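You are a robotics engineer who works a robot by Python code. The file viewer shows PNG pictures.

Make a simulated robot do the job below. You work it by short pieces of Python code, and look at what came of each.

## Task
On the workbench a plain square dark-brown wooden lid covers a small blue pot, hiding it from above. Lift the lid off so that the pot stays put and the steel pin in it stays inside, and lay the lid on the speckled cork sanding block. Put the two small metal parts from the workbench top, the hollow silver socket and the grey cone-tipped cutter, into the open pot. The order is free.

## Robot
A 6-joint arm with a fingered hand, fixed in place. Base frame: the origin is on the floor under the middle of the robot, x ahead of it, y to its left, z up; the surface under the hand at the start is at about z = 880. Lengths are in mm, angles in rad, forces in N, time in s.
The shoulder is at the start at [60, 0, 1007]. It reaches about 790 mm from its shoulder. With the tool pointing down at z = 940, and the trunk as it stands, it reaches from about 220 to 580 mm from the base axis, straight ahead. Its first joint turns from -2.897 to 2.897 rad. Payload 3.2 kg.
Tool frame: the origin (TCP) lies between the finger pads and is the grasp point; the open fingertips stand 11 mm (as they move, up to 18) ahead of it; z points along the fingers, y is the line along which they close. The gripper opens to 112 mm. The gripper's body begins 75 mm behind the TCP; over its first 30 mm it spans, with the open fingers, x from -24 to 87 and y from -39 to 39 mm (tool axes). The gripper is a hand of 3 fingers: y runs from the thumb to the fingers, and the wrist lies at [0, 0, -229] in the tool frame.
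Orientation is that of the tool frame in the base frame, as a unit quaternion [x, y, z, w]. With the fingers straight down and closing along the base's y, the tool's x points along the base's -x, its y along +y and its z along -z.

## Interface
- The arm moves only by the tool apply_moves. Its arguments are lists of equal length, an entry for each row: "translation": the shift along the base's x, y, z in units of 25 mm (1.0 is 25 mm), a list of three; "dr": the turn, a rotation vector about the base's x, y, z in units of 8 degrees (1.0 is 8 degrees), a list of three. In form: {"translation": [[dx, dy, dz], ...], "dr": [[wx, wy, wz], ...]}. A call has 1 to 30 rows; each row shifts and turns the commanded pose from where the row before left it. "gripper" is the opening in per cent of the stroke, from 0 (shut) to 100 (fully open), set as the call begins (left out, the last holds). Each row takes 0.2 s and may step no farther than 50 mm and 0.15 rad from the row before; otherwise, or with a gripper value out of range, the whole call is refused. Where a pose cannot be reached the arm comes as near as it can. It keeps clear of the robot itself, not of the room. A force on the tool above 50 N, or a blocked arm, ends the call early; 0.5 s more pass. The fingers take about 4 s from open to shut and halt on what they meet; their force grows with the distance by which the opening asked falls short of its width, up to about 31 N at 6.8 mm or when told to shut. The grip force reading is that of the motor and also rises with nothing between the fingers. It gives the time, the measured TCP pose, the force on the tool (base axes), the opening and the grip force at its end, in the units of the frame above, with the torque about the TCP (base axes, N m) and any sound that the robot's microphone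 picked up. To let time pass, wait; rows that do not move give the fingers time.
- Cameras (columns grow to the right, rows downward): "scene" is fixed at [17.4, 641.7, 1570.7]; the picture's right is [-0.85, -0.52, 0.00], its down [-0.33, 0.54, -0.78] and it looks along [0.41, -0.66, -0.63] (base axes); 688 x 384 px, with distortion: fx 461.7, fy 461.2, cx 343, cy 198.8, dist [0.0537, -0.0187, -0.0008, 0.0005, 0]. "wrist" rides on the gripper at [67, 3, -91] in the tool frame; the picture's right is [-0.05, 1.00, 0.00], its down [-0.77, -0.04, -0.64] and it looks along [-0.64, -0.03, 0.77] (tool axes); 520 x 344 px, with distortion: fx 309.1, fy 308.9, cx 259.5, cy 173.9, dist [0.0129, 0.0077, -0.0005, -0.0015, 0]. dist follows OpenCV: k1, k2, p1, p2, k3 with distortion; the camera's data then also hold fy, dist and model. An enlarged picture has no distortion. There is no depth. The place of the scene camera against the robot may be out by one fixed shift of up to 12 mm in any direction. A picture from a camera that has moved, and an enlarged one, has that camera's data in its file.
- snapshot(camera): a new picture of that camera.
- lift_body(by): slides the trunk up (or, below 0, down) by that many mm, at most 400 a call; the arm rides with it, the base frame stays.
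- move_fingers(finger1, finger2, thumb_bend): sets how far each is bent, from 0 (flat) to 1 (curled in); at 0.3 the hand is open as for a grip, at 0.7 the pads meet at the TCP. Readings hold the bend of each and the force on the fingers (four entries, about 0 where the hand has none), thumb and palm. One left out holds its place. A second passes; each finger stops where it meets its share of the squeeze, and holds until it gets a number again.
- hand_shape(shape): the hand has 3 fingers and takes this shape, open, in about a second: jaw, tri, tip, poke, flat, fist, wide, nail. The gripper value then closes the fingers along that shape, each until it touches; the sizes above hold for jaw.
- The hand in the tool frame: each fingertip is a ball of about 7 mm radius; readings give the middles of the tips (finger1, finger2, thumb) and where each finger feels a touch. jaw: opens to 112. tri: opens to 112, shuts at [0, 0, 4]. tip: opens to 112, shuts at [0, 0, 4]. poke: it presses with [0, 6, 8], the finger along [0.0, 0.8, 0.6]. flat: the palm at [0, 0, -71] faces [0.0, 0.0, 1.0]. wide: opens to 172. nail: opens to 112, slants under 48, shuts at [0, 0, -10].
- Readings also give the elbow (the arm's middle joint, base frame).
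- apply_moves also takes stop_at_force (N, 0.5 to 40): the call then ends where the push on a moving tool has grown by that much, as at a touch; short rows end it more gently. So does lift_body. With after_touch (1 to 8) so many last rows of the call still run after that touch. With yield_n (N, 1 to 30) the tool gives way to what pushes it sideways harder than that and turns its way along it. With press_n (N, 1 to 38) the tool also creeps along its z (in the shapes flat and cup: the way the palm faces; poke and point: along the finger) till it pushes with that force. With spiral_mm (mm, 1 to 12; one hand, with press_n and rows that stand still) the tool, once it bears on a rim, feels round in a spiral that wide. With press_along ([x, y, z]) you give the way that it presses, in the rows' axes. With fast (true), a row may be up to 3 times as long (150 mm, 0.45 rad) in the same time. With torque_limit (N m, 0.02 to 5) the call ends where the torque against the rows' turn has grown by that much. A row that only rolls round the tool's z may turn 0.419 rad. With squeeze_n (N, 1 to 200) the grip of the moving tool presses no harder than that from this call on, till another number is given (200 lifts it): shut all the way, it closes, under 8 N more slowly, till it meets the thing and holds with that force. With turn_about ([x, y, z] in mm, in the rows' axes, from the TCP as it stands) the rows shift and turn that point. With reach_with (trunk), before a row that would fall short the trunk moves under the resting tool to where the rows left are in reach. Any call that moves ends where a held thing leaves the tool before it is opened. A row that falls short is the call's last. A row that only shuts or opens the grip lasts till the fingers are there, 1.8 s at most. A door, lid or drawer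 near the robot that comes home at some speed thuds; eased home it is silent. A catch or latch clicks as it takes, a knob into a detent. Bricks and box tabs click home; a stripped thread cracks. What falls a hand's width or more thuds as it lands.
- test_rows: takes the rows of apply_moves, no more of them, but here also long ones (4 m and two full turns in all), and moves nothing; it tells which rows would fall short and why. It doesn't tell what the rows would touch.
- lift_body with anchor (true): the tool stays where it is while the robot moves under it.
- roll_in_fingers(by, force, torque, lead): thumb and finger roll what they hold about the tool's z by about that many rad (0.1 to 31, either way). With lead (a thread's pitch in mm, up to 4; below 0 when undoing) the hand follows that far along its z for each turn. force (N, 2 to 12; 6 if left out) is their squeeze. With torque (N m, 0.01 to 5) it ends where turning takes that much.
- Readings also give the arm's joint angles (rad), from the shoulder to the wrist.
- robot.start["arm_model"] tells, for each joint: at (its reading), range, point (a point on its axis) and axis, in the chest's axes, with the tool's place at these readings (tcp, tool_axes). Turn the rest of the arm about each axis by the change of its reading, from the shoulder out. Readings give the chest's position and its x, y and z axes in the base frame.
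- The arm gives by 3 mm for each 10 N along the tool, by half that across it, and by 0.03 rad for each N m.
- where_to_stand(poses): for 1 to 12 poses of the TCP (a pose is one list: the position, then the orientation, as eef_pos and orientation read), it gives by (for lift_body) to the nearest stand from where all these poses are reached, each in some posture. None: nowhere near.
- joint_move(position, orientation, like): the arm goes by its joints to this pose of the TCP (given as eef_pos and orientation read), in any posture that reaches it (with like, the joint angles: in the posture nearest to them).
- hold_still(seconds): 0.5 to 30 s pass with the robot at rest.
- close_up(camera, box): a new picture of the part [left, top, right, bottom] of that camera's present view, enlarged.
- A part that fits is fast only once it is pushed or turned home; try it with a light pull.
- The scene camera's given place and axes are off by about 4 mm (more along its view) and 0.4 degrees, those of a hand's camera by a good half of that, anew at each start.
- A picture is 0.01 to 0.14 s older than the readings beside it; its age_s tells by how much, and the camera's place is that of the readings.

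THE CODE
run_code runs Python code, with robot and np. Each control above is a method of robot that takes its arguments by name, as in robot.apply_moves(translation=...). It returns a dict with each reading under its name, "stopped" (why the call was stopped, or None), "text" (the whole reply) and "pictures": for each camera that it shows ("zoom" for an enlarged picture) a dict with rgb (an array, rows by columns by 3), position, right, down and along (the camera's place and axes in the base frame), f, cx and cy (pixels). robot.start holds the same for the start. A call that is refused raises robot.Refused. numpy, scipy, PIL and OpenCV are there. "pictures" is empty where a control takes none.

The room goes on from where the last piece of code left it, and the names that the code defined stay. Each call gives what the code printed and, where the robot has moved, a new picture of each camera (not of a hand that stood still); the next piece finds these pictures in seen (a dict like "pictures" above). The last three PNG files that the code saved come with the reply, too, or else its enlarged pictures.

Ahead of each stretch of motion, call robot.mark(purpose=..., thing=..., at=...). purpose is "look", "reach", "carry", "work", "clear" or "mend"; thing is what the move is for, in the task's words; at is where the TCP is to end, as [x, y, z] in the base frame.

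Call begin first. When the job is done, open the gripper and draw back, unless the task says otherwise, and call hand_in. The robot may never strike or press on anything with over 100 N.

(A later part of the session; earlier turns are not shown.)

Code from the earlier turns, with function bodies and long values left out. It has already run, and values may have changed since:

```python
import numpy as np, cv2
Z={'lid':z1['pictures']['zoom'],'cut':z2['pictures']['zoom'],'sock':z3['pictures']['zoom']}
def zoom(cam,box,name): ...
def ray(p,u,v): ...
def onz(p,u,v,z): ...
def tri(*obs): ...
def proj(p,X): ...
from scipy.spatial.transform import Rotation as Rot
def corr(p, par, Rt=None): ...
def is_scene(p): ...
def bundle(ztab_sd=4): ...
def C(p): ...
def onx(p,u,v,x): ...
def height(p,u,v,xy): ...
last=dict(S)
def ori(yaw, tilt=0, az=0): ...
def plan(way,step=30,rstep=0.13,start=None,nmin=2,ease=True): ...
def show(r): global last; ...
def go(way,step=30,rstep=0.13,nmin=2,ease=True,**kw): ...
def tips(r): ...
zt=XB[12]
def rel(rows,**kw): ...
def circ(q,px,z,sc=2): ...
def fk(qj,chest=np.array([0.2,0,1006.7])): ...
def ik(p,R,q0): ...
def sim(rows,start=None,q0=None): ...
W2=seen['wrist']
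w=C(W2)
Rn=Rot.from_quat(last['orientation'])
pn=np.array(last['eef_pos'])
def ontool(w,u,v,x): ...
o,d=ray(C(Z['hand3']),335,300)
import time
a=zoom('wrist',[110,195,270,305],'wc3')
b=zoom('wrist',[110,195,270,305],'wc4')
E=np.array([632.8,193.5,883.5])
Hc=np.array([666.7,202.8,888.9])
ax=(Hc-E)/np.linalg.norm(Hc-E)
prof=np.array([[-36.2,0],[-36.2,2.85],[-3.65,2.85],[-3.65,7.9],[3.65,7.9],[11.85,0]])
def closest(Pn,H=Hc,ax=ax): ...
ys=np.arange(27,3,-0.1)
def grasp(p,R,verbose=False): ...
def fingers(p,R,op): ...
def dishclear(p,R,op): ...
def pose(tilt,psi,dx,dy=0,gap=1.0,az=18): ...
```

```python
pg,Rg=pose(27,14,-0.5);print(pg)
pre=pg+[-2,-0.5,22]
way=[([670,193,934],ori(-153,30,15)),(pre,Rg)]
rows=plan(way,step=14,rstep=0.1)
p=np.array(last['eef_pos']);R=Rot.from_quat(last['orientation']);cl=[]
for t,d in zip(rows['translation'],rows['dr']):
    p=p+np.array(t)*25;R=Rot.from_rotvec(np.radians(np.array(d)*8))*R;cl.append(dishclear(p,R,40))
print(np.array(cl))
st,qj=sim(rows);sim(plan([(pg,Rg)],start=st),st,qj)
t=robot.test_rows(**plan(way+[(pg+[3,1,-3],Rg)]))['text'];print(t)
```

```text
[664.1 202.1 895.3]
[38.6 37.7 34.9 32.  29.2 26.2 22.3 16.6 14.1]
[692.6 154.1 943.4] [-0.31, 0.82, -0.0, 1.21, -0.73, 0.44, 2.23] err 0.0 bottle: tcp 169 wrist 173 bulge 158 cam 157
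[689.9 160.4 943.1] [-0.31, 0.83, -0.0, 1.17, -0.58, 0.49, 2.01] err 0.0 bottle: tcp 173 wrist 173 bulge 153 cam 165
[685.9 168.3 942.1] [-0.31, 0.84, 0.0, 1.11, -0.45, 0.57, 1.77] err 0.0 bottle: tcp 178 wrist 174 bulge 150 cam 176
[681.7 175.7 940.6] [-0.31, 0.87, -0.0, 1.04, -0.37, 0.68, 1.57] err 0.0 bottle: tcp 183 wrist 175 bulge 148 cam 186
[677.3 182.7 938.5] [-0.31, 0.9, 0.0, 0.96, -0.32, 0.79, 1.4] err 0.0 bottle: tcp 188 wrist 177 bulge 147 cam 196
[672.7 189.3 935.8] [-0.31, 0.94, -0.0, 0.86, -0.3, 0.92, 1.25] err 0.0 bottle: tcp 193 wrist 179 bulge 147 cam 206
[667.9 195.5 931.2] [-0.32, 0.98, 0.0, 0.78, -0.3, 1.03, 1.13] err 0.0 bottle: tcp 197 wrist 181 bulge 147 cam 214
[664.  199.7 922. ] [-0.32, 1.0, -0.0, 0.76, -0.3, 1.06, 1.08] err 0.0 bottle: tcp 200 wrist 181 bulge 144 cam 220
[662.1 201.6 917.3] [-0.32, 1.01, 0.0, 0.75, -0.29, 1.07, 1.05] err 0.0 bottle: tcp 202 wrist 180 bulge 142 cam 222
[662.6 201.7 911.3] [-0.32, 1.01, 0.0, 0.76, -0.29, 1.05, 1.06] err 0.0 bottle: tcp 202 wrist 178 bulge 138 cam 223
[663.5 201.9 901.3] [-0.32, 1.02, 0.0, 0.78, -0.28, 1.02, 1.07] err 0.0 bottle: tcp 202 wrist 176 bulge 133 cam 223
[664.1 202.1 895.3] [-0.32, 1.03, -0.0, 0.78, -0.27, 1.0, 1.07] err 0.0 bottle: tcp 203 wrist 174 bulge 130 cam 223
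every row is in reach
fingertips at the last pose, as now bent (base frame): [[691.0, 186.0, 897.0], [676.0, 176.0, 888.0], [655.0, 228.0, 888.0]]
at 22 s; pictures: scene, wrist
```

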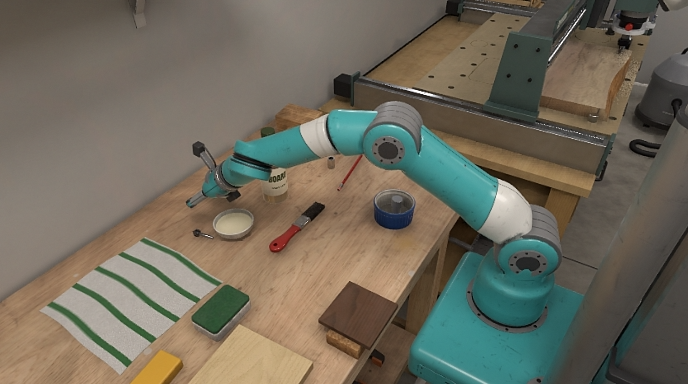

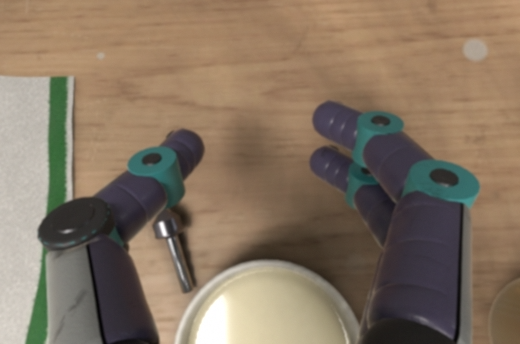

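```python
robot.mark(purpose='reach',thing='grey cone-tipped cutter',at=pg.round(1).tolist())
r=go(way,step=14,rstep=0.1,gripper=29)
print(pre,fk(r['joint angles'])[0])
zoom('scene',[170,195,250,255],'c5')
p=zoom('wrist',[180,30,350,190],'wc5');print(p['position'])
```

```text
clock: 23.6
eef_pos: [663.7, 202.1, 918.6]
orientation: [0.935, 0.268, 0.233, -0.007]
contact_force: [0.7, 0.4, 0.4]
moment: [-0.02, 0.0, 0.02]
gripper_width: 32.8
grasp_force: 0.1
shape: jaw
bend: [0.59, 0.58, 0.58]
finger forces: [0.0, 0.0, 0.0, 0.0, 0.0, 0.1]
fingertips: [[10.3, 22.0, 4.0], [-10.2, 23.0, 5.2], [0.3, -23.0, 3.1]]
joint angles: [-0.325, 1.016, 0.0, 0.726, -0.3, 1.086, 1.049]
elbow: [313.2, 87.0, 1133.7]
joints allow a turn about the tool's z of: [1.92, -4.014]
trunk travel left (down, up): [-490.0, 100.0]
chest position: [0.2, -0.0, 1006.7]
chest axes: [[1.0, 0.0, 0.0], [0.0, 1.0, -0.0001], [0.0, 0.0001, 1.0]]
[662.1 201.6 917.3] [663.7 202.  918.9]
[ 675.9  221.1 1030.2]
at 24 s; pictures: scene, wrist, 083_zoom.png, 084_zoom.png
```

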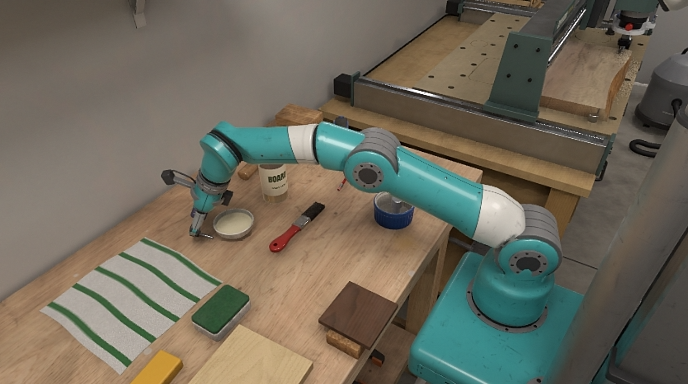

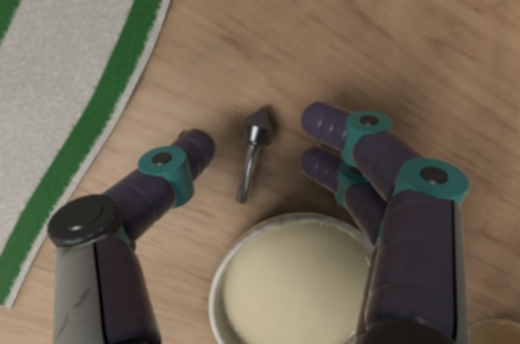

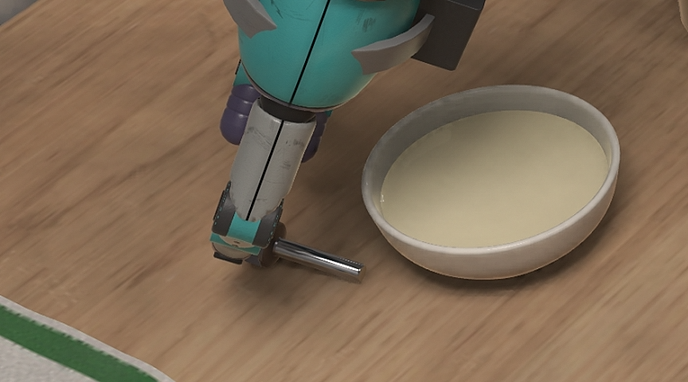

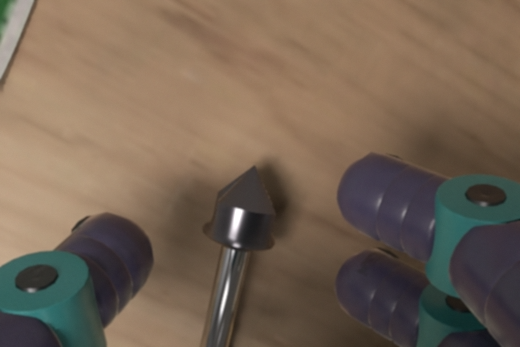

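```python
w=C(Z['wc5'])
a=onz(w,203,231,zt+7.9);b=onz(w,274,246,zt+7.9);tp=onz(w,255,166,zt+10.3)
print(a,b,(a+b)/2,np.linalg.norm(a-b),tp)
print('head',(a+b)/2+ax*3.65, tp-ax*11.85)
Rn=Rot.from_quat(last['orientation']);pn=Z['wc5']['position']-Rn.apply([67,3,-91]);print('tcp by cam',pn,last['eef_pos'])
print('tips',ontool(w,375,192,10),ontool(w,368,283,-10),ontool(w,117,249,0))
q=C(Z['c5'])
print('f1',tri((w,375,192),(q,234,131)),tips(last))
```

```text
[662.4 210.3 888.5] [666.6 195.3 888.5] [664.5 202.8 888.5] 15.596377881735684 [679.4 207.1 890.9]
head [668.  203.7 889.1] [668.1 204.  889.1]
tcp by cam [663.6 202.9 919.3] [663.7, 202.1, 918.6]
tips [10.  21.2  5.1] [-10.   21.5   6.6] [  0.  -23.7   6.4]
f1 (array([684.1, 190.2, 920. ]), [0.2, 0.2]) [[684.2 188.9 922. ]
 [669.9 178.  912.1]
 [653.7 222.4 913.4]]
at 24 s; pictures: none, as the robot has not moved
```

```python
r=rel([[0.4,0.1,-4],[0.4,0.1,-5],[0.4,0.1,-5],[0,0,-4],[0,0,-3],[0,0,-2.3],[0,0,0],[0,0,0]],stop_at_force=3)
print(fk(r['joint angles'])[0],tips(r))
zoom('scene',[176,205,236,250],'c6')
p=zoom('wrist',[170,85,350,205],'wc6')
```

```text
clock: 25.4
eef_pos: [664.2, 201.1, 896.3]
orientation: [0.935, 0.267, 0.233, -0.008]
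contact_force: [0.9, -0.6, 0.7]
mean force: [-0.19, 0.02, 0.14]
moment: [0.03, 0.02, 0.02]
gripper_width: 32.8
grasp_force: 0.0
shape: jaw
bend: [0.59, 0.58, 0.58]
finger forces: [0.0, 0.1, 0.0, 0.1, 0.0, 0.0]
fingertips: [[10.3, 22.0, 4.0], [-10.2, 23.0, 5.2], [0.3, -23.0, 3.1]]
joint angles: [-0.325, 1.035, 0.0, 0.775, -0.276, 1.004, 1.075]
elbow: [316.2, 86.8, 1127.5]
joints allow a turn about the tool's z of: [1.92, -4.014]
trunk travel left (down, up): [-490.0, 100.0]
chest position: [0.2, -0.0, 1006.7]
chest axes: [[1.0, 0.0, 0.0], [0.0, 1.0, -0.0001], [0.0, 0.0001, 1.0]]
[664.7 202.2 896. ] [[684.7 187.9 899.7]
 [670.4 177.1 889.7]
 [654.2 221.4 891.2]]
at 25 s; pictures: scene, wrist, 087_zoom.png, 088_zoom.png
```

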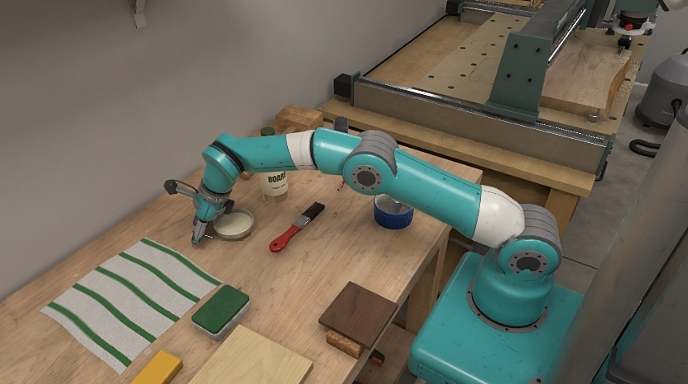

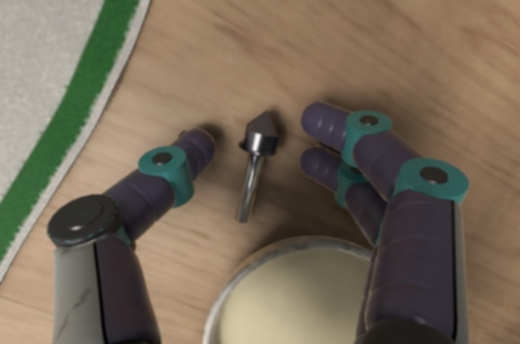

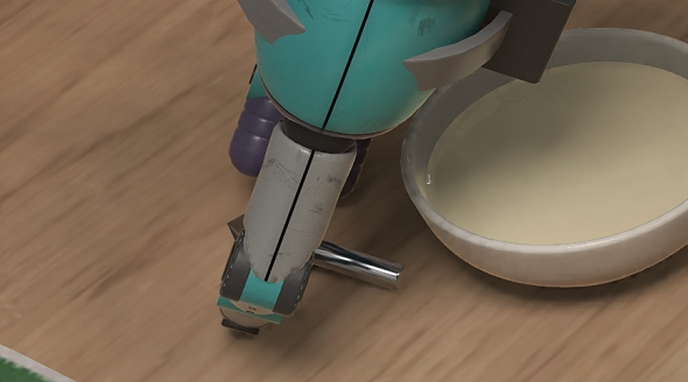

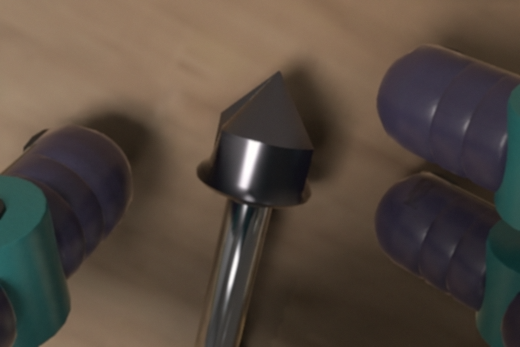

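```python
w=C(Z['wc6']);Rn=Rot.from_quat(last['orientation']);pn=Z['wc6']['position']-Rn.apply([67,3,-91]);print(pn,last['eef_pos'])
a=onz(w,197,171,zt+7.9);b=onz(w,311,196,zt+7.9);tp=onz(w,279,70,zt+10.3)
h=((a+b)/2+ax*3.65+tp-ax*11.85)/2
print(np.linalg.norm(a-b),(a+b)/2+ax*3.65,tp-ax*11.85,'in tool',Rn.inv().apply(h-pn))
tt=np.array([ontool(w,432,98,10),ontool(w,422,221,-10),ontool(w,81,175,0)]);print(tt,pn+Rn.apply(tt))
print('tip tri',tri((w,279,70),(C(Z['c6']),227,222)),'f1',tri((w,432,98),(C(Z['c6']),251,154)))
```

```text
[664.1 201.1 896.3] [664.2, 201.1, 896.3]
15.957668727787015 [667.9 202.  889.1] [667.9 202.4 889.1] in tool [0.3 0.2 8.2]
[[ 10.   22.1   5.1]
 [-10.   22.4   6.2]
 [  0.  -23.7   6.1]] [[684.9 187.8 898.6]
 [670.5 177.8 888.8]
 [654.8 222.2 888.2]]
tip tri (array([679.3, 205.3, 889. ]), [0.0, 0.0]) f1 (array([685.4, 188. , 896.4]), [0.9, 0.9])
at 25 s; pictures: none, as the robot has not moved
```

```python
r=rel([[0.4,0.1,-1.3]]+[[0,0,0]]*7,gripper=0,squeeze_n=6)
zoom('scene',[176,205,236,250],'c7')
p=zoom('wrist',[170,85,350,205],'wc7')
```

```text
clock: 27.5
eef_pos: [665.7, 201.4, 896.0]
orientation: [0.935, 0.268, 0.234, -0.007]
contact_force: [-0.1, -1.1, 2.8]
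mean force: [0.06, -0.45, 2.03]
moment: [0.01, 0.0, 0.01]
gripper_width: 8.8
grasp_force: 5.9
shape: jaw
bend: [0.68, 0.67, 0.67]
finger forces: [3.0, 4.7, 0.0, 0.1, 3.6, 0.1]
fingertips: [[9.8, 9.0, 4.0], [-10.0, 10.7, 4.3], [0.2, -10.5, 2.2]]
touch: [[5.8, 6.9, 5.1], [-9.0, 9.3, 9.1], [-1.7, -4.3, 5.2]]
joint angles: [-0.323, 1.044, 0.0, 0.763, -0.279, 1.009, 1.072]
elbow: [316.2, 86.7, 1125.6]
joints allow a turn about the tool's z of: [1.92, -4.014]
trunk travel left (down, up): [-490.0, 100.0]
chest position: [0.0, -0.2, 1006.7]
chest axes: [[1.0, 0.0, 0.0003], [0.0, 1.0, 0.0001], [-0.0003, -0.0001, 1.0]]
at 27 s; pictures: scene, wrist, 091_zoom.png, 092_zoom.png
```

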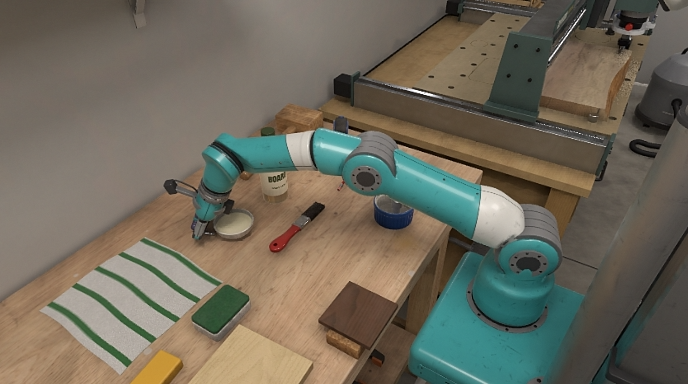

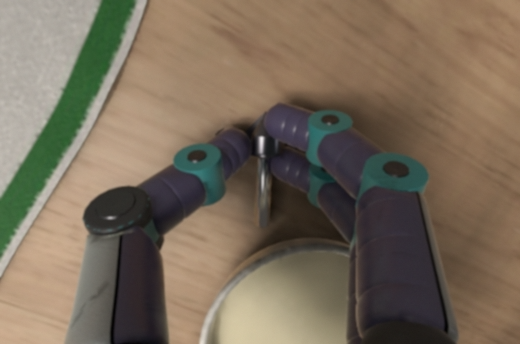

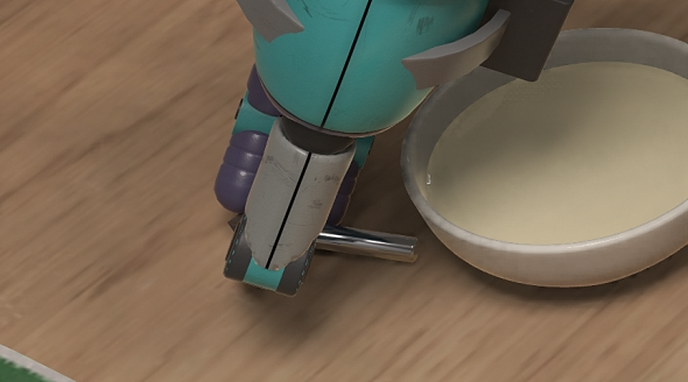

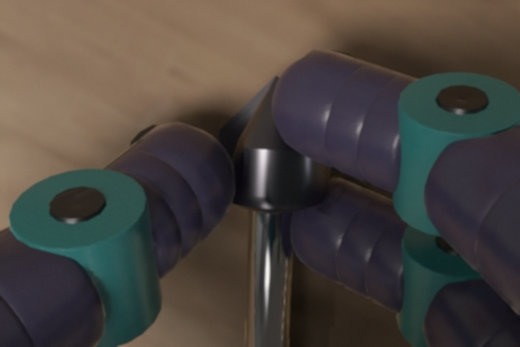

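```python
e=tri((C(Z['c7']),416,250),(C(seen['wrist']),265,225));print(e,np.linalg.norm(e[0][:2]-[610,150.5]))
robot.mark(purpose='carry',thing='grey cone-tipped cutter',at=[350,-52,932])
r=rel([[0.3,1,2],[0.5,3,4],[0,4,6],[-1,4,8],[-2,2,8],[-2,1,5]])
zoom('scene',[170,195,240,250],'c8')
p=zoom('wrist',[160,85,370,240],'wc8')
```

```text
(array([637.2, 183. , 882.7]), [0.5, 0.5]) 42.368025127388634
clock: 29.1
eef_pos: [661.7, 218.4, 927.8]
orientation: [0.935, 0.268, 0.234, -0.008]
contact_force: [-0.5, -0.5, -0.2]
moment: [0.0, -0.02, -0.01]
gripper_width: 7.8
grasp_force: 4.4
shape: jaw
bend: [0.69, 0.68, 0.67]
finger forces: [2.1, 2.5, 0.1, 0.1, 2.7, 0.0]
fingertips: [[9.8, 9.0, 4.0], [-9.6, 10.0, 3.9], [-0.7, -9.4, 2.1]]
touch: [[6.4, 6.1, 5.4], [-6.0, 8.5, 6.4], [-1.3, -4.7, 5.4]]
joint angles: [-0.353, 1.045, 0.0, 0.637, -0.34, 1.161, 1.058]
elbow: [313.8, 96.2, 1125.3]
joints allow a turn about the tool's z of: [1.92, -4.014]
trunk travel left (down, up): [-490.0, 100.0]
chest position: [0.2, -0.0, 1006.7]
chest axes: [[1.0, 0.0, 0.0], [0.0, 1.0, -0.0001], [0.0, 0.0001, 1.0]]
at 29 s; pictures: scene, wrist, 095_zoom.png, 096_zoom.png
```

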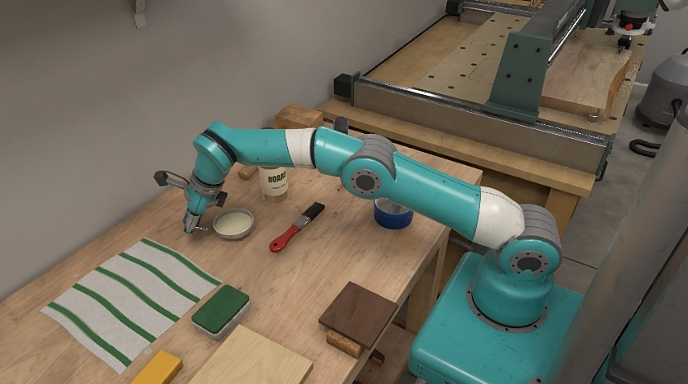

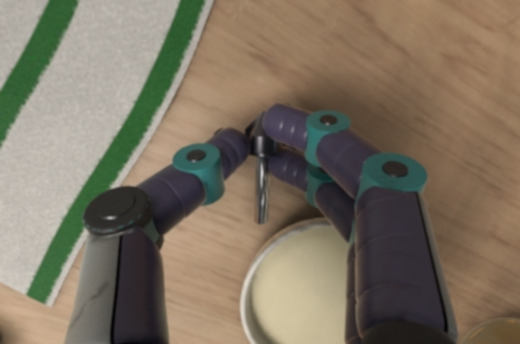

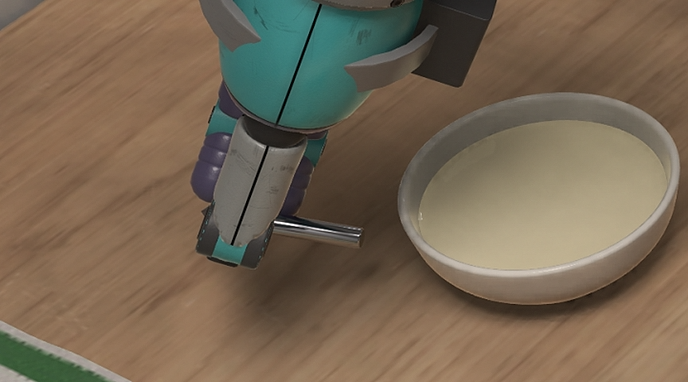

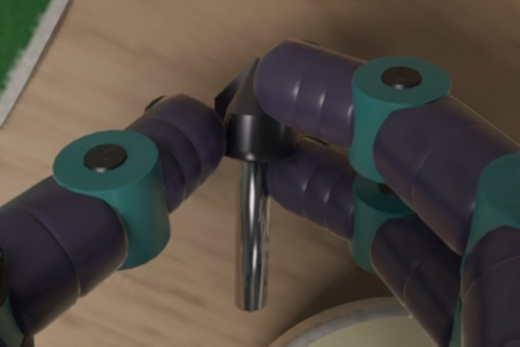

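```python
w=C(Z['wc8']);Rn=Rot.from_quat(last['orientation']);pn=Z['wc8']['position']-Rn.apply([67,3,-91]);print(pn,last['eef_pos'])
e,res=tri((C(Z['c8']),361,237),(w,251,304));Et=Rn.inv().apply(e-pn);print(e,res,Et)
o,d=ray(w,259,57)
for L in (47,48,49):
    bq=d@(o-e);cq=(o-e)@(o-e)-L*L
    if bq*bq>cq: print(L,[Rn.inv().apply(o+d*(-bq+s*np.sqrt(bq*bq-cq))-pn) for s in(-1,1)])
for x in (-4,-3,-2,-1): print('neck',ontool(w,256,143,x),np.linalg.norm(ontool(w,256,143,x)-Et))
w0=C(seen['wrist'])
print('f1',ontool(w,292,81,10),ontool(w,402,76,20),ontool(w0,395,169,20))
print('f2',ontool(w,300,173,-10))
print('th',ontool(w,187,132,0),ontool(w,105,157,10),ontool(w0,112,206,11.5))
p=zoom('scene',[368,184,422,232],'pot4')
```

```text
[661.3 217.1 927.7] [661.7, 218.4, 927.8]
[633.2 200.2 913.7] [0.0, 0.0] [-35.6  -1.2  -2.1]
48 [array([10. ,  2.3, 12.5]), array([ 2. ,  2.3, 27.6])]
49 [array([12.1,  2.3,  8.6]), array([-0.1,  2.2, 31.6])]
neck [-4.   1.2  7.3] 33.011781893170145
neck [-3.   1.2  5.9] 33.6038245935106
neck [-2.   1.2  4.5] 34.27464092145511
neck [-1.   1.2  3. ] 35.01970434929467
f1 [10.   7.5  4.1] [ 20.   21.  -13.2] [ 20.   32.  -37.3]
f2 [-10.    8.8   5.9]
th [  0.  -10.5   5.8] [ 10.  -19.7 -14.6] [ 11.5 -37.2 -37.3]
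at 29 s; pictures: 098_zoom.png
```

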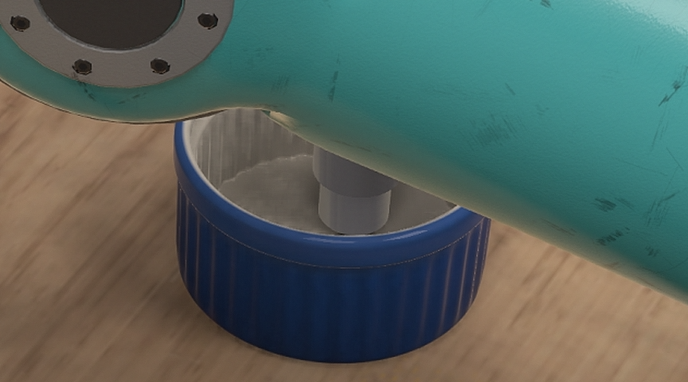

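```python
from scipy.optimize import differential_evolution
Et=np.array([-35.6,-1.2,-2.1]);Tt=np.array([10,2.3,12.5]);at=(Tt-Et)/48;Ht=Et+at*36.2
PC=np.array([339.,-69.]);PIN=np.array([339.6,-83.5])
def hand_pts(op):
    k=(op-7.8)/(40.6-7.8)
    f=(1-k)*np.array([[9,4.5],[21,-13],[32,-37],[27,-75]])+k*np.array([[27,4.5],[35.5,-14.5],[42,-40],[27,-75]])
    t=(1-k)*np.array([[-10.3,4],[-20,-14.6],[-37,-37],[-27,-75]])+k*np.array([[-28,4],[-34,-15],[-46,-40],[-27,-75]])
    out=[]
    for x,ch,r0 in((10,f,7.3),(-10,f,7.3),(0,t,8)):
        for i,(ra,rb) in enumerate(((r0,8),(8.5,9),(10,10))):
            for s in np.linspace(0,1,6): yz=ch[i]*(1-s)+ch[i+1]*s; out.append([x,*yz,ra+(rb-ra)*s])
        for j,rad,hl in((1,9.5,9.5),(2,11.5,10.5)):
            for a in np.linspace(0,2*np.pi,12,endpoint=False):
                for xx in(-hl,0,hl): out.append([x+xx,ch[j][0]+rad*np.cos(a),ch[j][1]+rad*np.sin(a),0])
        out.append([x,ch[0][0]+np.sign(ch[0][0])*4,ch[0][1]+5,3])
    return np.array(out)
def cutter_pts():
    u=np.cross(at,[0,1,0]);u/=np.linalg.norm(u);v=np.cross(at,u);out=[[*Tt,0]]
    for s in np.linspace(1,32,8): out.append([*(Et+at*s),2.9])
    for s in(32.5,39.8):
        for a in np.linspace(0,2*np.pi,12,endpoint=False): out.append([*(Et+at*s+7.9*(u*np.cos(a)+v*np.sin(a))),0])
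    return np.array(out)
def box2(a,b): return np.hypot(np.maximum(a,0),np.maximum(b,0))+np.minimum(np.maximum(a,b),0)
def pot_sdf(Pn):
    rr=np.linalg.norm(Pn[:,:2]-PC,axis=1);rp=np.linalg.norm(Pn[:,:2]-PIN,axis=1);z=Pn[:,2]
    return box2(np.abs(rr-41.7)-3.5,z-928),box2(rp-12.4,z-925),z-889.5
def clear(p,R,pt):
    Pn=p+R.apply(pt[:,:3]);return np.array([(d-pt[:,3]).min() for d in pot_sdf(Pn)])
HP=np.r_[hand_pts(8),hand_pts(20)];CP=cutter_pts()
def mk(x): return np.array(x[:3]),ori(x[3],x[4],x[5])
def cost(x):
    p,R=mk(x);c1=clear(p,R,HP).min();c2=clear(p,R,CP)
    Pn=p+R.apply(CP[:,:3]);inside=38-(np.linalg.norm(Pn[:,:2]-PC,axis=1)+CP[:,3]).max();offpin=(np.linalg.norm(Pn[:,:2]-PIN,axis=1)-CP[:,3]).min()-12.4
    return (p+R.apply(Et+at*31))[2]+0.1*x[4]+20*(max(0,2.5-c1)+max(0,2.5-c2[:2].min())+max(0,1-c2[2])+max(0,2.5-inside)+max(0,2.5-offpin))
for yr in((-200,-160),(-160,-120),(-120,-70),(-240,-200)):
    s=differential_evolution(cost,[(310,372),(-95,-35),(900,945),yr,(0,40),(-180,180)],seed=1,maxiter=150,popsize=12,tol=1e-6,polish=False)
    p,R=mk(s.x);print(yr,s.x,round(s.fun,1),'head',p+R.apply(Ht),'end',p+R.apply(Et),clear(p,R,HP),clear(p,R,CP))
```

```text
(-200, -160) [ 354.5  -59.3  936.  -161.5   13.5  -99.5] 931.2 head [353.5 -63.  927.8] end [320.5 -68.5 941.7] [ 2.5  2.5 30.5] [11.8  4.5 29.9]
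(-160, -120) [ 347.4  -53.2  936.8 -138.4    6.4  -49.5] 930.3 head [348.1 -55.8 928.1] end [319.8 -75.8 938.9] [ 2.5  2.5 33. ] [11.3  7.6 30.1]
(-120, -70) [ 331.6  -49.6  936.1 -104.5   22.9  127.8] 929.9 head [330.5 -48.2 927.2] end [321.  -83.1 930. ] [ 2.5  2.5 26.4] [ 5.6  4.4 29.7]
(-240, -200) [ 347.9  -59.6  938.3 -200.6    5.  -106.9] 931.6 head [346.  -61.3 929.6] end [315.1 -45.8 940.1] [ 2.5  2.5 35. ] [10.2  3.2 31.5]
at 29 s; pictures: none, as the robot has not moved
```

```python
HP=np.r_[hand_pts(8),hand_pts(15)]
def mk(x): return np.array(x[:3]),ori(x[3],np.hypot(x[4],x[5]),np.degrees(np.arctan2(x[5],x[4])))
def parts(x):
    p,R=mk(x);c1=clear(p,R,HP);c2=clear(p,R,CP)
    Pn=p+R.apply(CP[:,:3]);inside=37.5-(np.linalg.norm(Pn[:,:2]-PC,axis=1)+CP[:,3]).max();offpin=(np.linalg.norm(Pn[:,:2]-PIN,axis=1)-CP[:,3]).min()-12.4
    return p,R,c1,c2,inside,offpin
def cost(x):
    p,R,c1,c2,inside,offpin=parts(x)
    return (p+R.apply(Et+at*31))[2]+0.03*np.hypot(x[4],x[5])+5*(max(0,2-c1.min())+max(0,1-c2[2])+max(0,2.5-inside)+max(0,4-offpin))
for yaw in (-200,-180,-165,-150,-135,-120,-105,-90):
    s=differential_evolution(cost,[(310,372),(-95,-35),(910,945),(yaw-.1,yaw+.1),(-45,45),(-45,45)],seed=2,maxiter=160,popsize=10,tol=1e-7,polish=False)
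    p,R,c1,c2,ins,off=parts(s.x);print(s.x,round(s.fun,1),'head',p+R.apply(Ht),'end',p+R.apply(Et),c1[:2],round(ins,1),round(off,1))
```

```text
[ 356.3  -53.5  937.8 -199.9   17.3   10.9] 929.9 head [357.4 -52.7 928.7] end [323.7 -39.9 932.4] [2. 2.] 2.5 15.1
[ 344.5  -56.5  935.2 -180.1   -6.9  -11.6] 929.5 head [342.3 -59.7 927. ] end [309.4 -54.4 941.3] [2. 2.] 2.5 4.0
[ 354.9  -58.8  934.7 -164.9   -3.4  -16.2] 929.2 head [353.6 -62.9 926.7] end [320.5 -65.8 941. ] [2. 2.] 11.1 4.0
[ 351.9  -54.1  935.  -150.     5.5  -10.7] 928.5 head [352.4 -57.6 926.6] end [320.3 -70.5 937.2] [2. 2.] 9.0 4.0
[ 343.8  -47.4  936.6 -134.9    4.3   25.4] 928.3 head [344.7 -45.3 927.7] end [318.1 -69.9 926.1] [2. 2.] 2.7 9.3
[ 339.4  -48.7  935.4 -119.9   -6.9   21.5] 927.4 head [339.  -47.1 926.4] end [320.3 -78.1 928.5] [2. 2.] 4.9 4.0
[ 330.4  -49.6  935.3 -105.1  -15.9   16.1] 927.7 head [329.  -48.6 926.4] end [319.7 -83.3 930.7] [2. 2.] 5.1 4.0
[357.4 -59.9 933.6 -89.9  34.9   8.9] 928.4 head [363.7 -59.9 927. ] end [356.9 -95.3 929.4] [2. 2.] 2.5 4.0
at 29 s; pictures: none, as the robot has not moved
```

```python
xr=[338.8,-48.7,935.8,-120,-6,20]
pr,Rr,c1,c2,ins,off=parts(xr);print(c1,c2,ins,off)
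way=[([570,212,975],ori(-144,22,25)),([385,40,985],ori(-126,18,85)),(pr+[0,0,20],Rr)]
rows=plan(way,step=27);print(len(rows['dr']))
st,qj=sim(rows)
t=robot.test_rows(**plan(way+[(pr,Rr)],step=27))['text'];print(t)
if t.startswith('every row'):
    robot.mark(purpose='carry',thing='grey cone-tipped cutter',at=pr.round(1).tolist())
    r=go(way,step=27)
    zoom('scene',[355,165,435,232],'d1')
    zoom('wrist',[125,55,395,235],'wd1')
```

```text
[ 1.8  2.  27.6] [ 6.   5.5 29.4] 5.256793127164158 4.4507539880086515
20
[653.5 218.3 933. ] [-0.36, 0.99, -0.0, 0.72, -0.33, 1.13, 1.06] err 0.0 bottle: tcp 216 wrist 203 bulge 166 cam 237
[635.9 217.8 944.4] [-0.37, 0.9, 0.0, 0.84, -0.31, 1.11, 1.06] err 0.0 bottle: tcp 213 wrist 211 bulge 178 cam 233
[613.  216.4 958.5] [-0.37, 0.8, 0.0, 0.98, -0.3, 1.1, 1.05] err 0.0 bottle: tcp 210 wrist 223 bulge 195 cam 230
[590.8 214.4 969.5] [-0.38, 0.72, 0.0, 1.09, -0.28, 1.09, 1.04] err 0.0 bottle: tcp 209 wrist 234 bulge 210 cam 229
[569.7 212.  975. ] [-0.39, 0.65, -0.0, 1.19, -0.27, 1.08, 1.03] err 0.0 bottle: tcp 210 wrist 243 bulge 222 cam 228
[549.1 206.7 977. ] [-0.38, 0.58, 0.0, 1.29, -0.22, 1.06, 0.97] err 0.0 bottle: tcp 210 wrist 245 bulge 227 cam 225
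[528.5 196.9 978.7] [-0.36, 0.51, 0.0, 1.4, -0.17, 1.04, 0.9] err 0.0 bottle: tcp 207 wrist 246 bulge 232 cam 220
[508.  183.1 980.2] [-0.33, 0.44, -0.0, 1.5, -0.12, 1.04, 0.82] err 0.0 bottle: tcp 204 wrist 246 bulge 238 cam 213
[487.9 166.1 981.5] [-0.29, 0.38, 0.0, 1.6, -0.08, 1.04, 0.72] err 0.0 bottle: tcp 201 wrist 246 bulge 245 cam 205
[468.4 146.7 982.6] [-0.24, 0.31, 0.0, 1.68, -0.04, 1.06, 0.61] err 0.0 bottle: tcp 200 wrist 247 bulge 255 cam 198
[449.5 125.7 983.5] [-0.18, 0.26, 0.0, 1.76, -0.01, 1.09, 0.49] err 0.0 bottle: tcp 200 wrist 250 bulge 268 cam 193
[431.5 103.7 984.2] [-0.12, 0.21, 0.0, 1.82, 0.01, 1.13, 0.37] err 0.0 bottle: tcp 204 wrist 254 bulge 282 cam 190
[414.6  81.5 984.6] [-0.05, 0.18, -0.0, 1.87, 0.01, 1.19, 0.24] err 0.0 bottle: tcp 210 wrist 260 bulge 297 cam 189
[399.   59.9 984.9] [0.03, 0.15, -0.0, 1.9, 0.01, 1.25, 0.12] err 0.0 bottle: tcp 218 wrist 267 bulge 312 cam 192
[384.7  39.6 985. ] [0.1, 0.13, -0.0, 1.93, -0.01, 1.31, 0.0] err 0.0 bottle: tcp 228 wrist 274 bulge 326 cam 197
[371.8  19.5 982.3] [0.17, 0.13, -0.0, 1.94, -0.04, 1.36, -0.11] err 0.0 bottle: tcp 239 wrist 282 bulge 338 cam 202
[360.1  -1.7 975.6] [0.24, 0.14, 0.0, 1.96, -0.06, 1.4, -0.22] err 0.0 bottle: tcp 251 wrist 288 bulge 349 cam 209
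[349.4 -23.8 966.5] [0.32, 0.16, -0.0, 1.97, -0.08, 1.42, -0.32] err 0.0 bottle: tcp 263 wrist 294 bulge 359 cam 217
[342.  -40.7 959.2] [0.37, 0.19, -0.0, 1.97, -0.11, 1.44, -0.39] err 0.0 bottle: tcp 272 wrist 299 bulge 366 cam 224
[338.8 -48.7 955.8] [0.4, 0.2, 0.0, 1.97, -0.12, 1.45, -0.43] err 0.0 bottle: tcp 277 wrist 302 bulge 370 cam 228
every row is in reach
fingertips at the last pose, as now bent (base frame): [[350.0, -45.0, 931.0], [341.0, -62.0, 926.0], [329.0, -45.0, 935.0]]
clock: 33.6
eef_pos: [338.3, -49.9, 954.4]
orientation: [0.851, 0.492, 0.04, -0.176]
contact_force: [0.3, 0.4, -0.1]
moment: [-0.01, 0.02, -0.01]
gripper_width: 5.9
grasp_force: 4.3
shape: jaw
bend: [0.69, 0.68, 0.68]
finger forces: [2.1, 3.3, 0.0, 0.0, 3.4, 0.0]
fingertips: [[10.1, 7.2, 4.3], [-10.1, 10.2, 4.5], [-0.7, -9.4, 2.1]]
touch: [[4.6, 6.6, 5.6], [-7.0, 7.1, 5.9], [-1.1, -5.1, 4.3]]
joint angles: [0.398, 0.209, 0.0, 1.97, -0.122, 1.442, -0.428]
elbow: [146.4, -39.0, 1288.8]
joints allow a turn about the tool's z of: [3.316, -2.443]
trunk travel left (down, up): [-490.0, 100.0]
chest position: [0.4, -0.2, 1006.7]
chest axes: [[1.0, 0.0, -0.0002], [0.0, 1.0, 0.0001], [0.0002, -0.0001, 1.0]]
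at 34 s; pictures: scene, wrist, 101_zoom.png, 102_zoom.png
```

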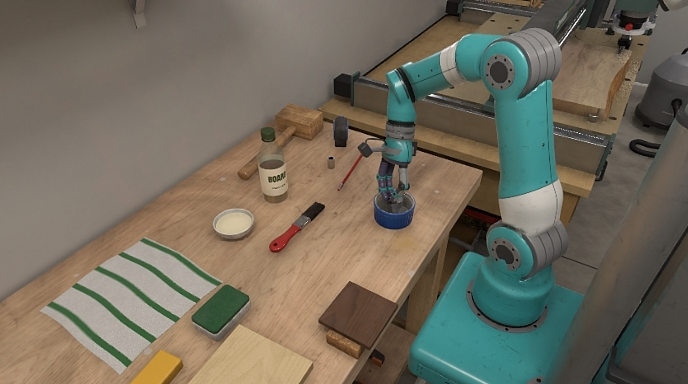

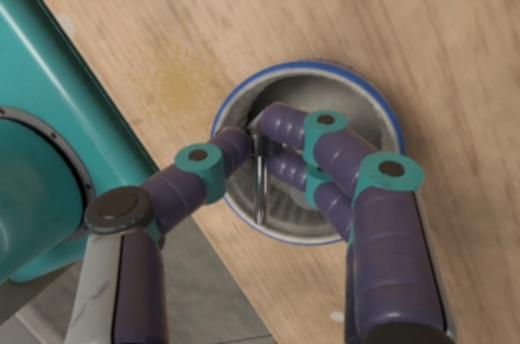

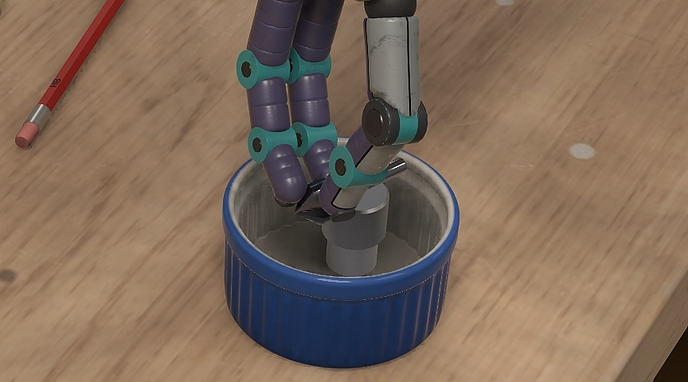

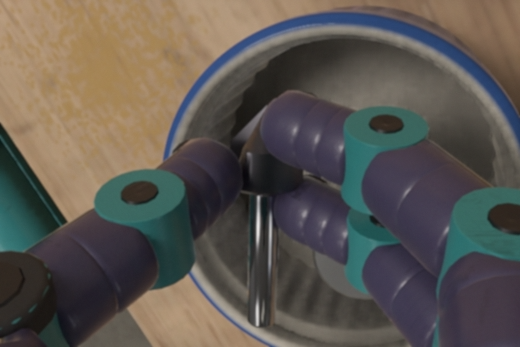

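```python
w=C(Z['wd1']);w0=C(seen['wrist']);Rn=Rot.from_quat(last['orientation']);pn=Z['wd1']['position']-Rn.apply([67,3,-91]);print(pn,last['eef_pos'],fk(last['joint angles'])[0])
print('rim',circ(w,[(163,160),(200,72),(270,24),(345,12),(440,36),(510,105),(197,285),(255,339)],926.5,1))
print('rim0',circ(w0,[(211,135),(305,60),(404,150),(310,246),(240,218)],926.5,1))
e,res=tri((C(Z['d1']),402,163),(w,260,320));print('end',e,res,Rn.inv().apply(e-pn))
print('pin edge',[onz(w,u,v,924) for u,v in [(313,256),(325,282),(355,298)]])
print('tip',height(C(Z['d1']),296,210,(pn+Rn.apply(Tt))[:2]),pn+Rn.apply(Tt))
```

```text
[338.9 -49.7 953.6] [338.3, -49.9, 954.4] [338.6 -50.1 953.7]
rim (array([340. , -68.9]), np.float64(44.8), np.float64(0.5))
rim0 (array([339.9, -68.9]), np.float64(44.8), np.float64(0.8))
end [320.5 -78.5 949.7] [0.4, 0.4] [-34.1  -1.6  -4.2]
pin edge [array([328.5, -78.5, 924. ]), array([327.8, -86.3, 924. ]), array([332.9, -93.4, 924. ])]
tip [343.8 -38.6 945. ] [344.6 -38.2 943.8]
at 34 s; pictures: none, as the robot has not moved
```

```python
r=rel([[0.2,0.4,-4],[0.2,0.4,-5],[0,0.3,-4.5],[0,0,-3],[0,0,-2],[0,0,0]],stop_at_force=3)
print(fk(r['joint angles'])[0])
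zoom('scene',[362,175,428,232],'d2')
zoom('wrist',[125,55,395,255],'wd2')
```

```text
clock: 34.9
eef_pos: [339.0, -49.5, 935.8]
orientation: [0.852, 0.492, 0.04, -0.175]
contact_force: [0.1, 0.0, -0.5]
moment: [-0.04, -0.01, 0.0]
gripper_width: 5.9
grasp_force: 4.4
shape: jaw
bend: [0.69, 0.68, 0.68]
finger forces: [2.0, 3.3, 0.0, 0.1, 3.3, 0.0]
fingertips: [[10.1, 7.2, 4.3], [-10.0, 10.3, 4.4], [-0.7, -9.4, 2.1]]
touch: [[5.6, 6.5, 5.6], [-6.4, 6.4, 6.6], [-0.9, -4.2, 4.8]]
joint angles: [0.394, 0.239, 0.0, 2.004, -0.086, 1.365, -0.417]
elbow: [155.7, -42.4, 1282.8]
joints allow a turn about the tool's z of: [3.316, -2.443]
trunk travel left (down, up): [-490.0, 100.0]
chest position: [0.2, -0.1, 1006.7]
chest axes: [[1.0, 0.0, 0.0], [0.0, 1.0, -0.0001], [0.0, 0.0001, 1.0]]
[339.1 -49.  936.1]
at 35 s; pictures: scene, wrist, 105_zoom.png, 106_zoom.png
```

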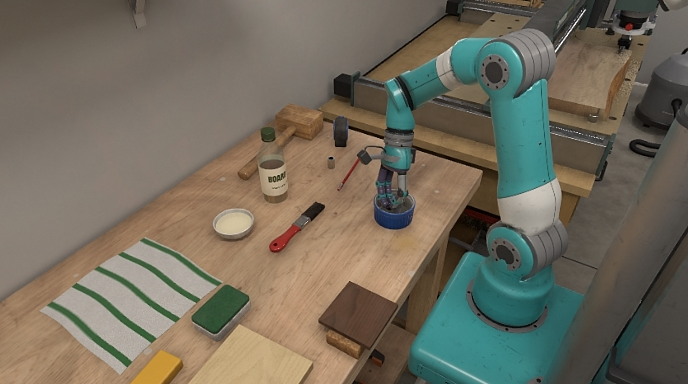

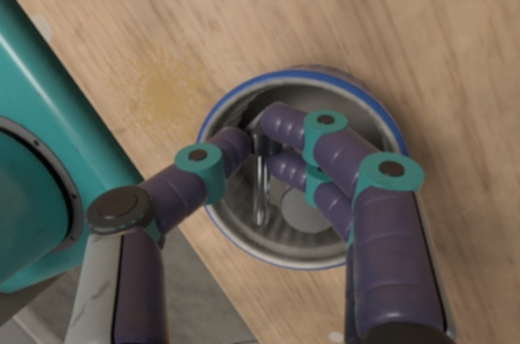

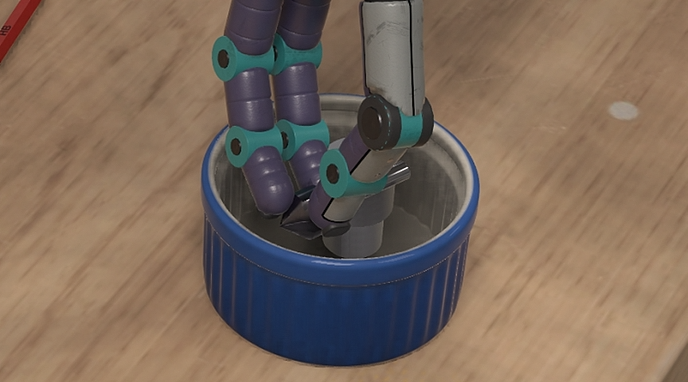

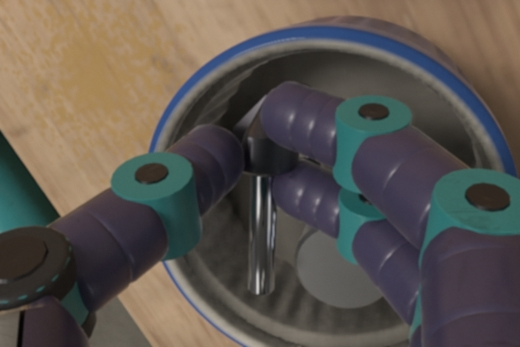

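```python
robot.mark(purpose='clear',thing='grey cone-tipped cutter',at=[345,-54,968])
r=rel([[0,0,0],[0,0,0]],gripper=14)
zoom('scene',[362,175,428,232],'d3')
zoom('wrist',[125,55,425,275],'wd3')
```

```text
clock: 36.1
eef_pos: [338.9, -49.7, 935.9]
orientation: [0.852, 0.492, 0.04, -0.175]
contact_force: [0.3, 1.0, 0.5]
mean force: [0.37, 0.01, 0.27]
moment: [-0.01, 0.03, 0.01]
gripper_width: 15.0
grasp_force: 0.2
shape: jaw
bend: [0.65, 0.64, 0.64]
finger forces: [0.1, 0.0, 0.0, 0.1, 0.0, 0.1]
fingertips: [[9.8, 14.3, 3.6], [-9.5, 14.0, 5.0], [0.3, -14.6, 2.0]]
joint angles: [0.394, 0.237, 0.0, 2.004, -0.086, 1.365, -0.417]
elbow: [155.7, -42.4, 1282.8]
joints allow a turn about the tool's z of: [3.316, -2.443]
trunk travel left (down, up): [-490.0, 100.0]
chest position: [0.2, -0.1, 1006.7]
chest axes: [[1.0, 0.0, 0.0], [0.0, 1.0, 0.0], [0.0, 0.0, 1.0]]
at 36 s; pictures: scene, wrist, 109_zoom.png, 110_zoom.png
```

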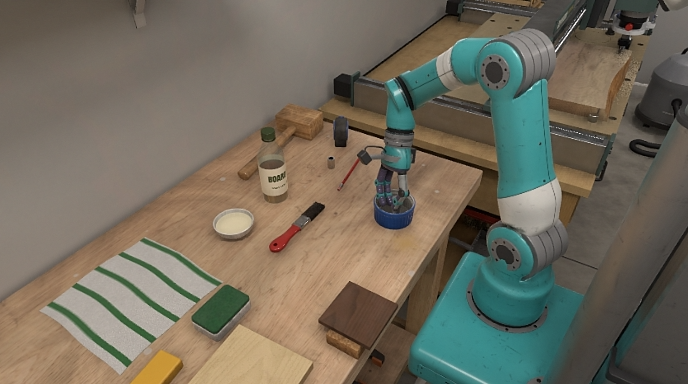

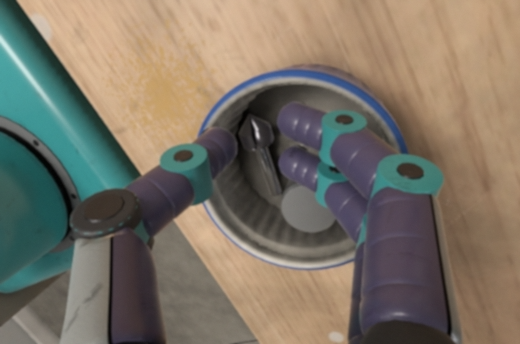

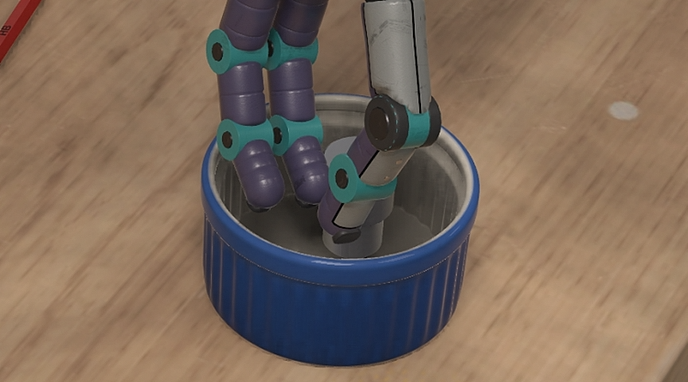

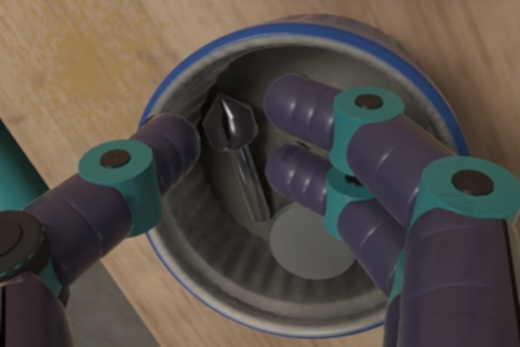

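```python
w=C(zoom('wrist',[125,55,425,275],'wd4'))
ch=onz(w,231,131,897.5);ce=onz(w,262,218,892.5);ct=onz(w,220,93,899.5);print(ch,ce,ct,np.linalg.norm(ct-ce))
print('pin',circ(w,[(270,240),(313,279),(285,270),(350,266),(280,213)],924.5,1))
q=C(zoom('scene',[305,140,365,185],'sock2'))
print('moved',np.abs(cv2.GaussianBlur(Z['sock2']['rgb'].astype(float)-Z['sock']['rgb'],(0,0),2))[120:260,260:360].max())
print('sock dia',np.linalg.norm(onz(q,280,156,906)-onz(q,342,158,906)))
PC=np.array([339.7,-69.]);PIN=np.array([340.2,-83.2])
HP=np.r_[hand_pts(15),hand_pts(21)]
axc=(ch-ce)/np.linalg.norm(ch-ce)
def sparts(x):
    p,R=mk(x);c1=clear(p,R,HP);g=p+R.apply([0,-1.5,4.5])
    ins=37.3-9-np.linalg.norm(g[:2]-PC);off=np.linalg.norm(g[:2]-PIN)-21.4
    oc=closest(np.array([[g[0],g[1],896.]]),ch,axc)[0][0]-9
    return p,R,c1,g,ins,off,oc
def scost(x):
    p,R,c1,g,ins,off,oc=sparts(x)
    return g[2]+5*(max(0,2-c1.min())+max(0,3-ins)+max(0,4-off)+max(0,2-oc))
for yaw in (-200,-180,-165,-150,-135,-120,-105,-90):
    s=differential_evolution(scost,[(330,372),(-95,-35),(910,945),(yaw-.1,yaw+.1),(-.1,.1),(-.1,.1)],seed=2,maxiter=60,popsize=8,tol=1e-7,polish=False)
    print(s.x,sparts(s.x)[2:])
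```

```text
[323.  -49.4 897.5] [314.5 -82.7 892.5] [327.  -37.1 899.5] 47.80830780376893
pin (array([339. , -82.2]), np.float64(12.0), np.float64(0.4))
moved 8.314747090331133
sock dia 18.585490080756568
[ 355.9  -65.   939.5 -200.    -0.1   -0.1] (array([ 2.1,  2. , 37.5]), array([356.4, -63.6, 935. ]), np.float64(10.708445176083103), np.float64(4.043087074591977), np.float64(19.137899940514487))
[ 342.1  -57.6  939.5 -180.    -0.1   -0.1] (array([ 2.9,  2. , 37.5]), array([342.1, -56.1, 935. ]), np.float64(15.22003573752059), np.float64(5.72136181253261), np.float64(3.367878704177448))
[ 342.1  -59.1  939.5 -165.1   -0.1   -0.1] (array([ 4.9,  2. , 37.5]), array([341.8, -57.7, 935. ]), np.float64(16.780578440607883), np.float64(4.182061617716148), np.float64(3.3691935333024556))
[ 353.2  -54.3  938.1 -149.9    0.1   -0.1] (array([ 2. ,  2. , 36.2]), array([352.5, -53. , 933.6]), np.float64(7.857962028885403), np.float64(11.165588800033298), np.float64(12.645111986478497))
[ 348.4  -52.   937.  -134.9    0.    -0.1] (array([ 2.,  2., 35.]), array([347.4, -51. , 932.5]), np.float64(8.699739761049475), np.float64(11.627069864393398), np.float64(7.2228506650752))
[ 343.6  -51.1  935.5 -119.9    0.1   -0.1] (array([ 2. ,  2. , 33.5]), array([342.3, -50.4, 931. ]), np.float64(9.521480640391026), np.float64(11.467900705516236), np.float64(2.146002867374202))
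[ 342.7  -54.5  934.8 -105.     0.1   -0.1] (array([ 2. ,  2. , 32.8]), array([341.2, -54.1, 930.3]), np.float64(13.293169143812618), np.float64(7.74700094626542), np.float64(2.0043148609230332))
[341.8 -57.8 932.4 -89.9   0.1   0.1] (array([ 2. ,  2. , 30.4]), array([340.3, -57.8, 927.9]), np.float64(17.076922265411014), np.float64(4.007092003913844), np.float64(2.0005773546756345))
at 36 s; pictures: 112_zoom.png, 113_zoom.png
```

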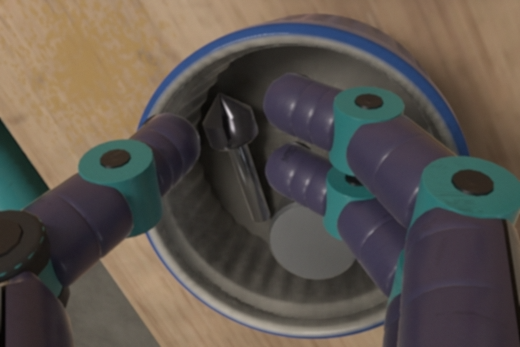

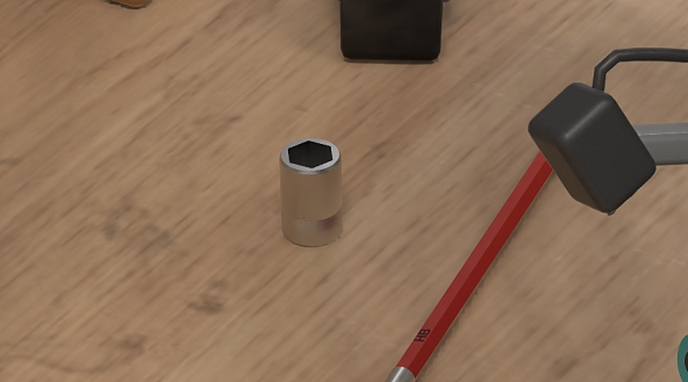

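```python
Rs=ori(-97,3,-18);SK=np.array([563.,-159.,902.5]);ps=SK-Rs.apply([0,-1.5,4.5])
w1=[([342,-53,962],Rr)]
w2=[([500,-133,958],ori(-101,4,0)),(ps+[0,0,26],Rs)]
t=robot.test_rows(**plan(w1+w2+[(ps,Rs)],step=27))['text'];print(t,ps)
if t.startswith('every row'):
    r=go(w1,step=14)
    robot.mark(purpose='reach',thing='hollow silver socket',at=ps.round(1).tolist())
    r=go(w2,step=27,gripper=32)
    zoom('scene',[295,115,385,185],'s1')
    zoom('wrist',[160,40,370,195],'ws1')
```

```text
every row is in reach
fingertips at the last pose, as now bent (base frame): [[579.0, -150.0, 904.0], [578.0, -170.0, 904.0], [549.0, -157.0, 904.0]] [ 564.3 -159.1  907.1]
clock: 37.4
eef_pos: [341.2, -52.4, 962.7]
orientation: [0.852, 0.492, 0.04, -0.175]
contact_force: [-0.1, -1.3, 0.5]
moment: [0.0, 0.01, 0.01]
gripper_width: 15.1
grasp_force: 0.1
shape: jaw
bend: [0.65, 0.64, 0.64]
finger forces: [0.0, 0.1, 0.0, 0.1, 0.1, 0.0]
fingertips: [[9.8, 14.3, 3.6], [-9.3, 14.9, 4.8], [0.3, -14.6, 2.0]]
joint angles: [0.403, 0.206, 0.0, 1.939, -0.141, 1.484, -0.436]
elbow: [145.4, -34.7, 1290.1]
joints allow a turn about the tool's z of: [3.316, -2.443]
trunk travel left (down, up): [-490.0, 100.0]
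chest position: [0.1, -0.1, 1006.7]
chest axes: [[1.0, 0.0, 0.0001], [0.0, 1.0, -0.0001], [-0.0001, 0.0001, 1.0]]
clock: 40.2
eef_pos: [563.3, -159.1, 933.1]
orientation: [0.749, 0.663, 0.014, 0.018]
contact_force: [-0.2, 0.2, -1.0]
moment: [-0.02, -0.02, -0.02]
gripper_width: 35.2
grasp_force: 0.0
shape: jaw
bend: [0.58, 0.58, 0.57]
finger forces: [0.1, 0.0, 0.1, 0.1, 0.1, 0.0]
fingertips: [[9.7, 24.1, 3.9], [-10.3, 24.2, 5.2], [-0.6, -25.2, 3.1]]
joint angles: [0.309, 0.915, 0.0, 0.782, -0.503, 1.679, -0.696]
elbow: [303.5, -76.6, 1160.7]
joints allow a turn about the tool's z of: [3.665, -2.269]
trunk travel left (down, up): [-490.0, 100.0]
chest position: [0.3, -0.1, 1006.7]
chest axes: [[1.0, 0.0, -0.0001], [0.0, 1.0, 0.0], [0.0001, 0.0, 1.0]]
at 40 s; pictures: scene, wrist, 117_zoom.png, 118_zoom.png
```

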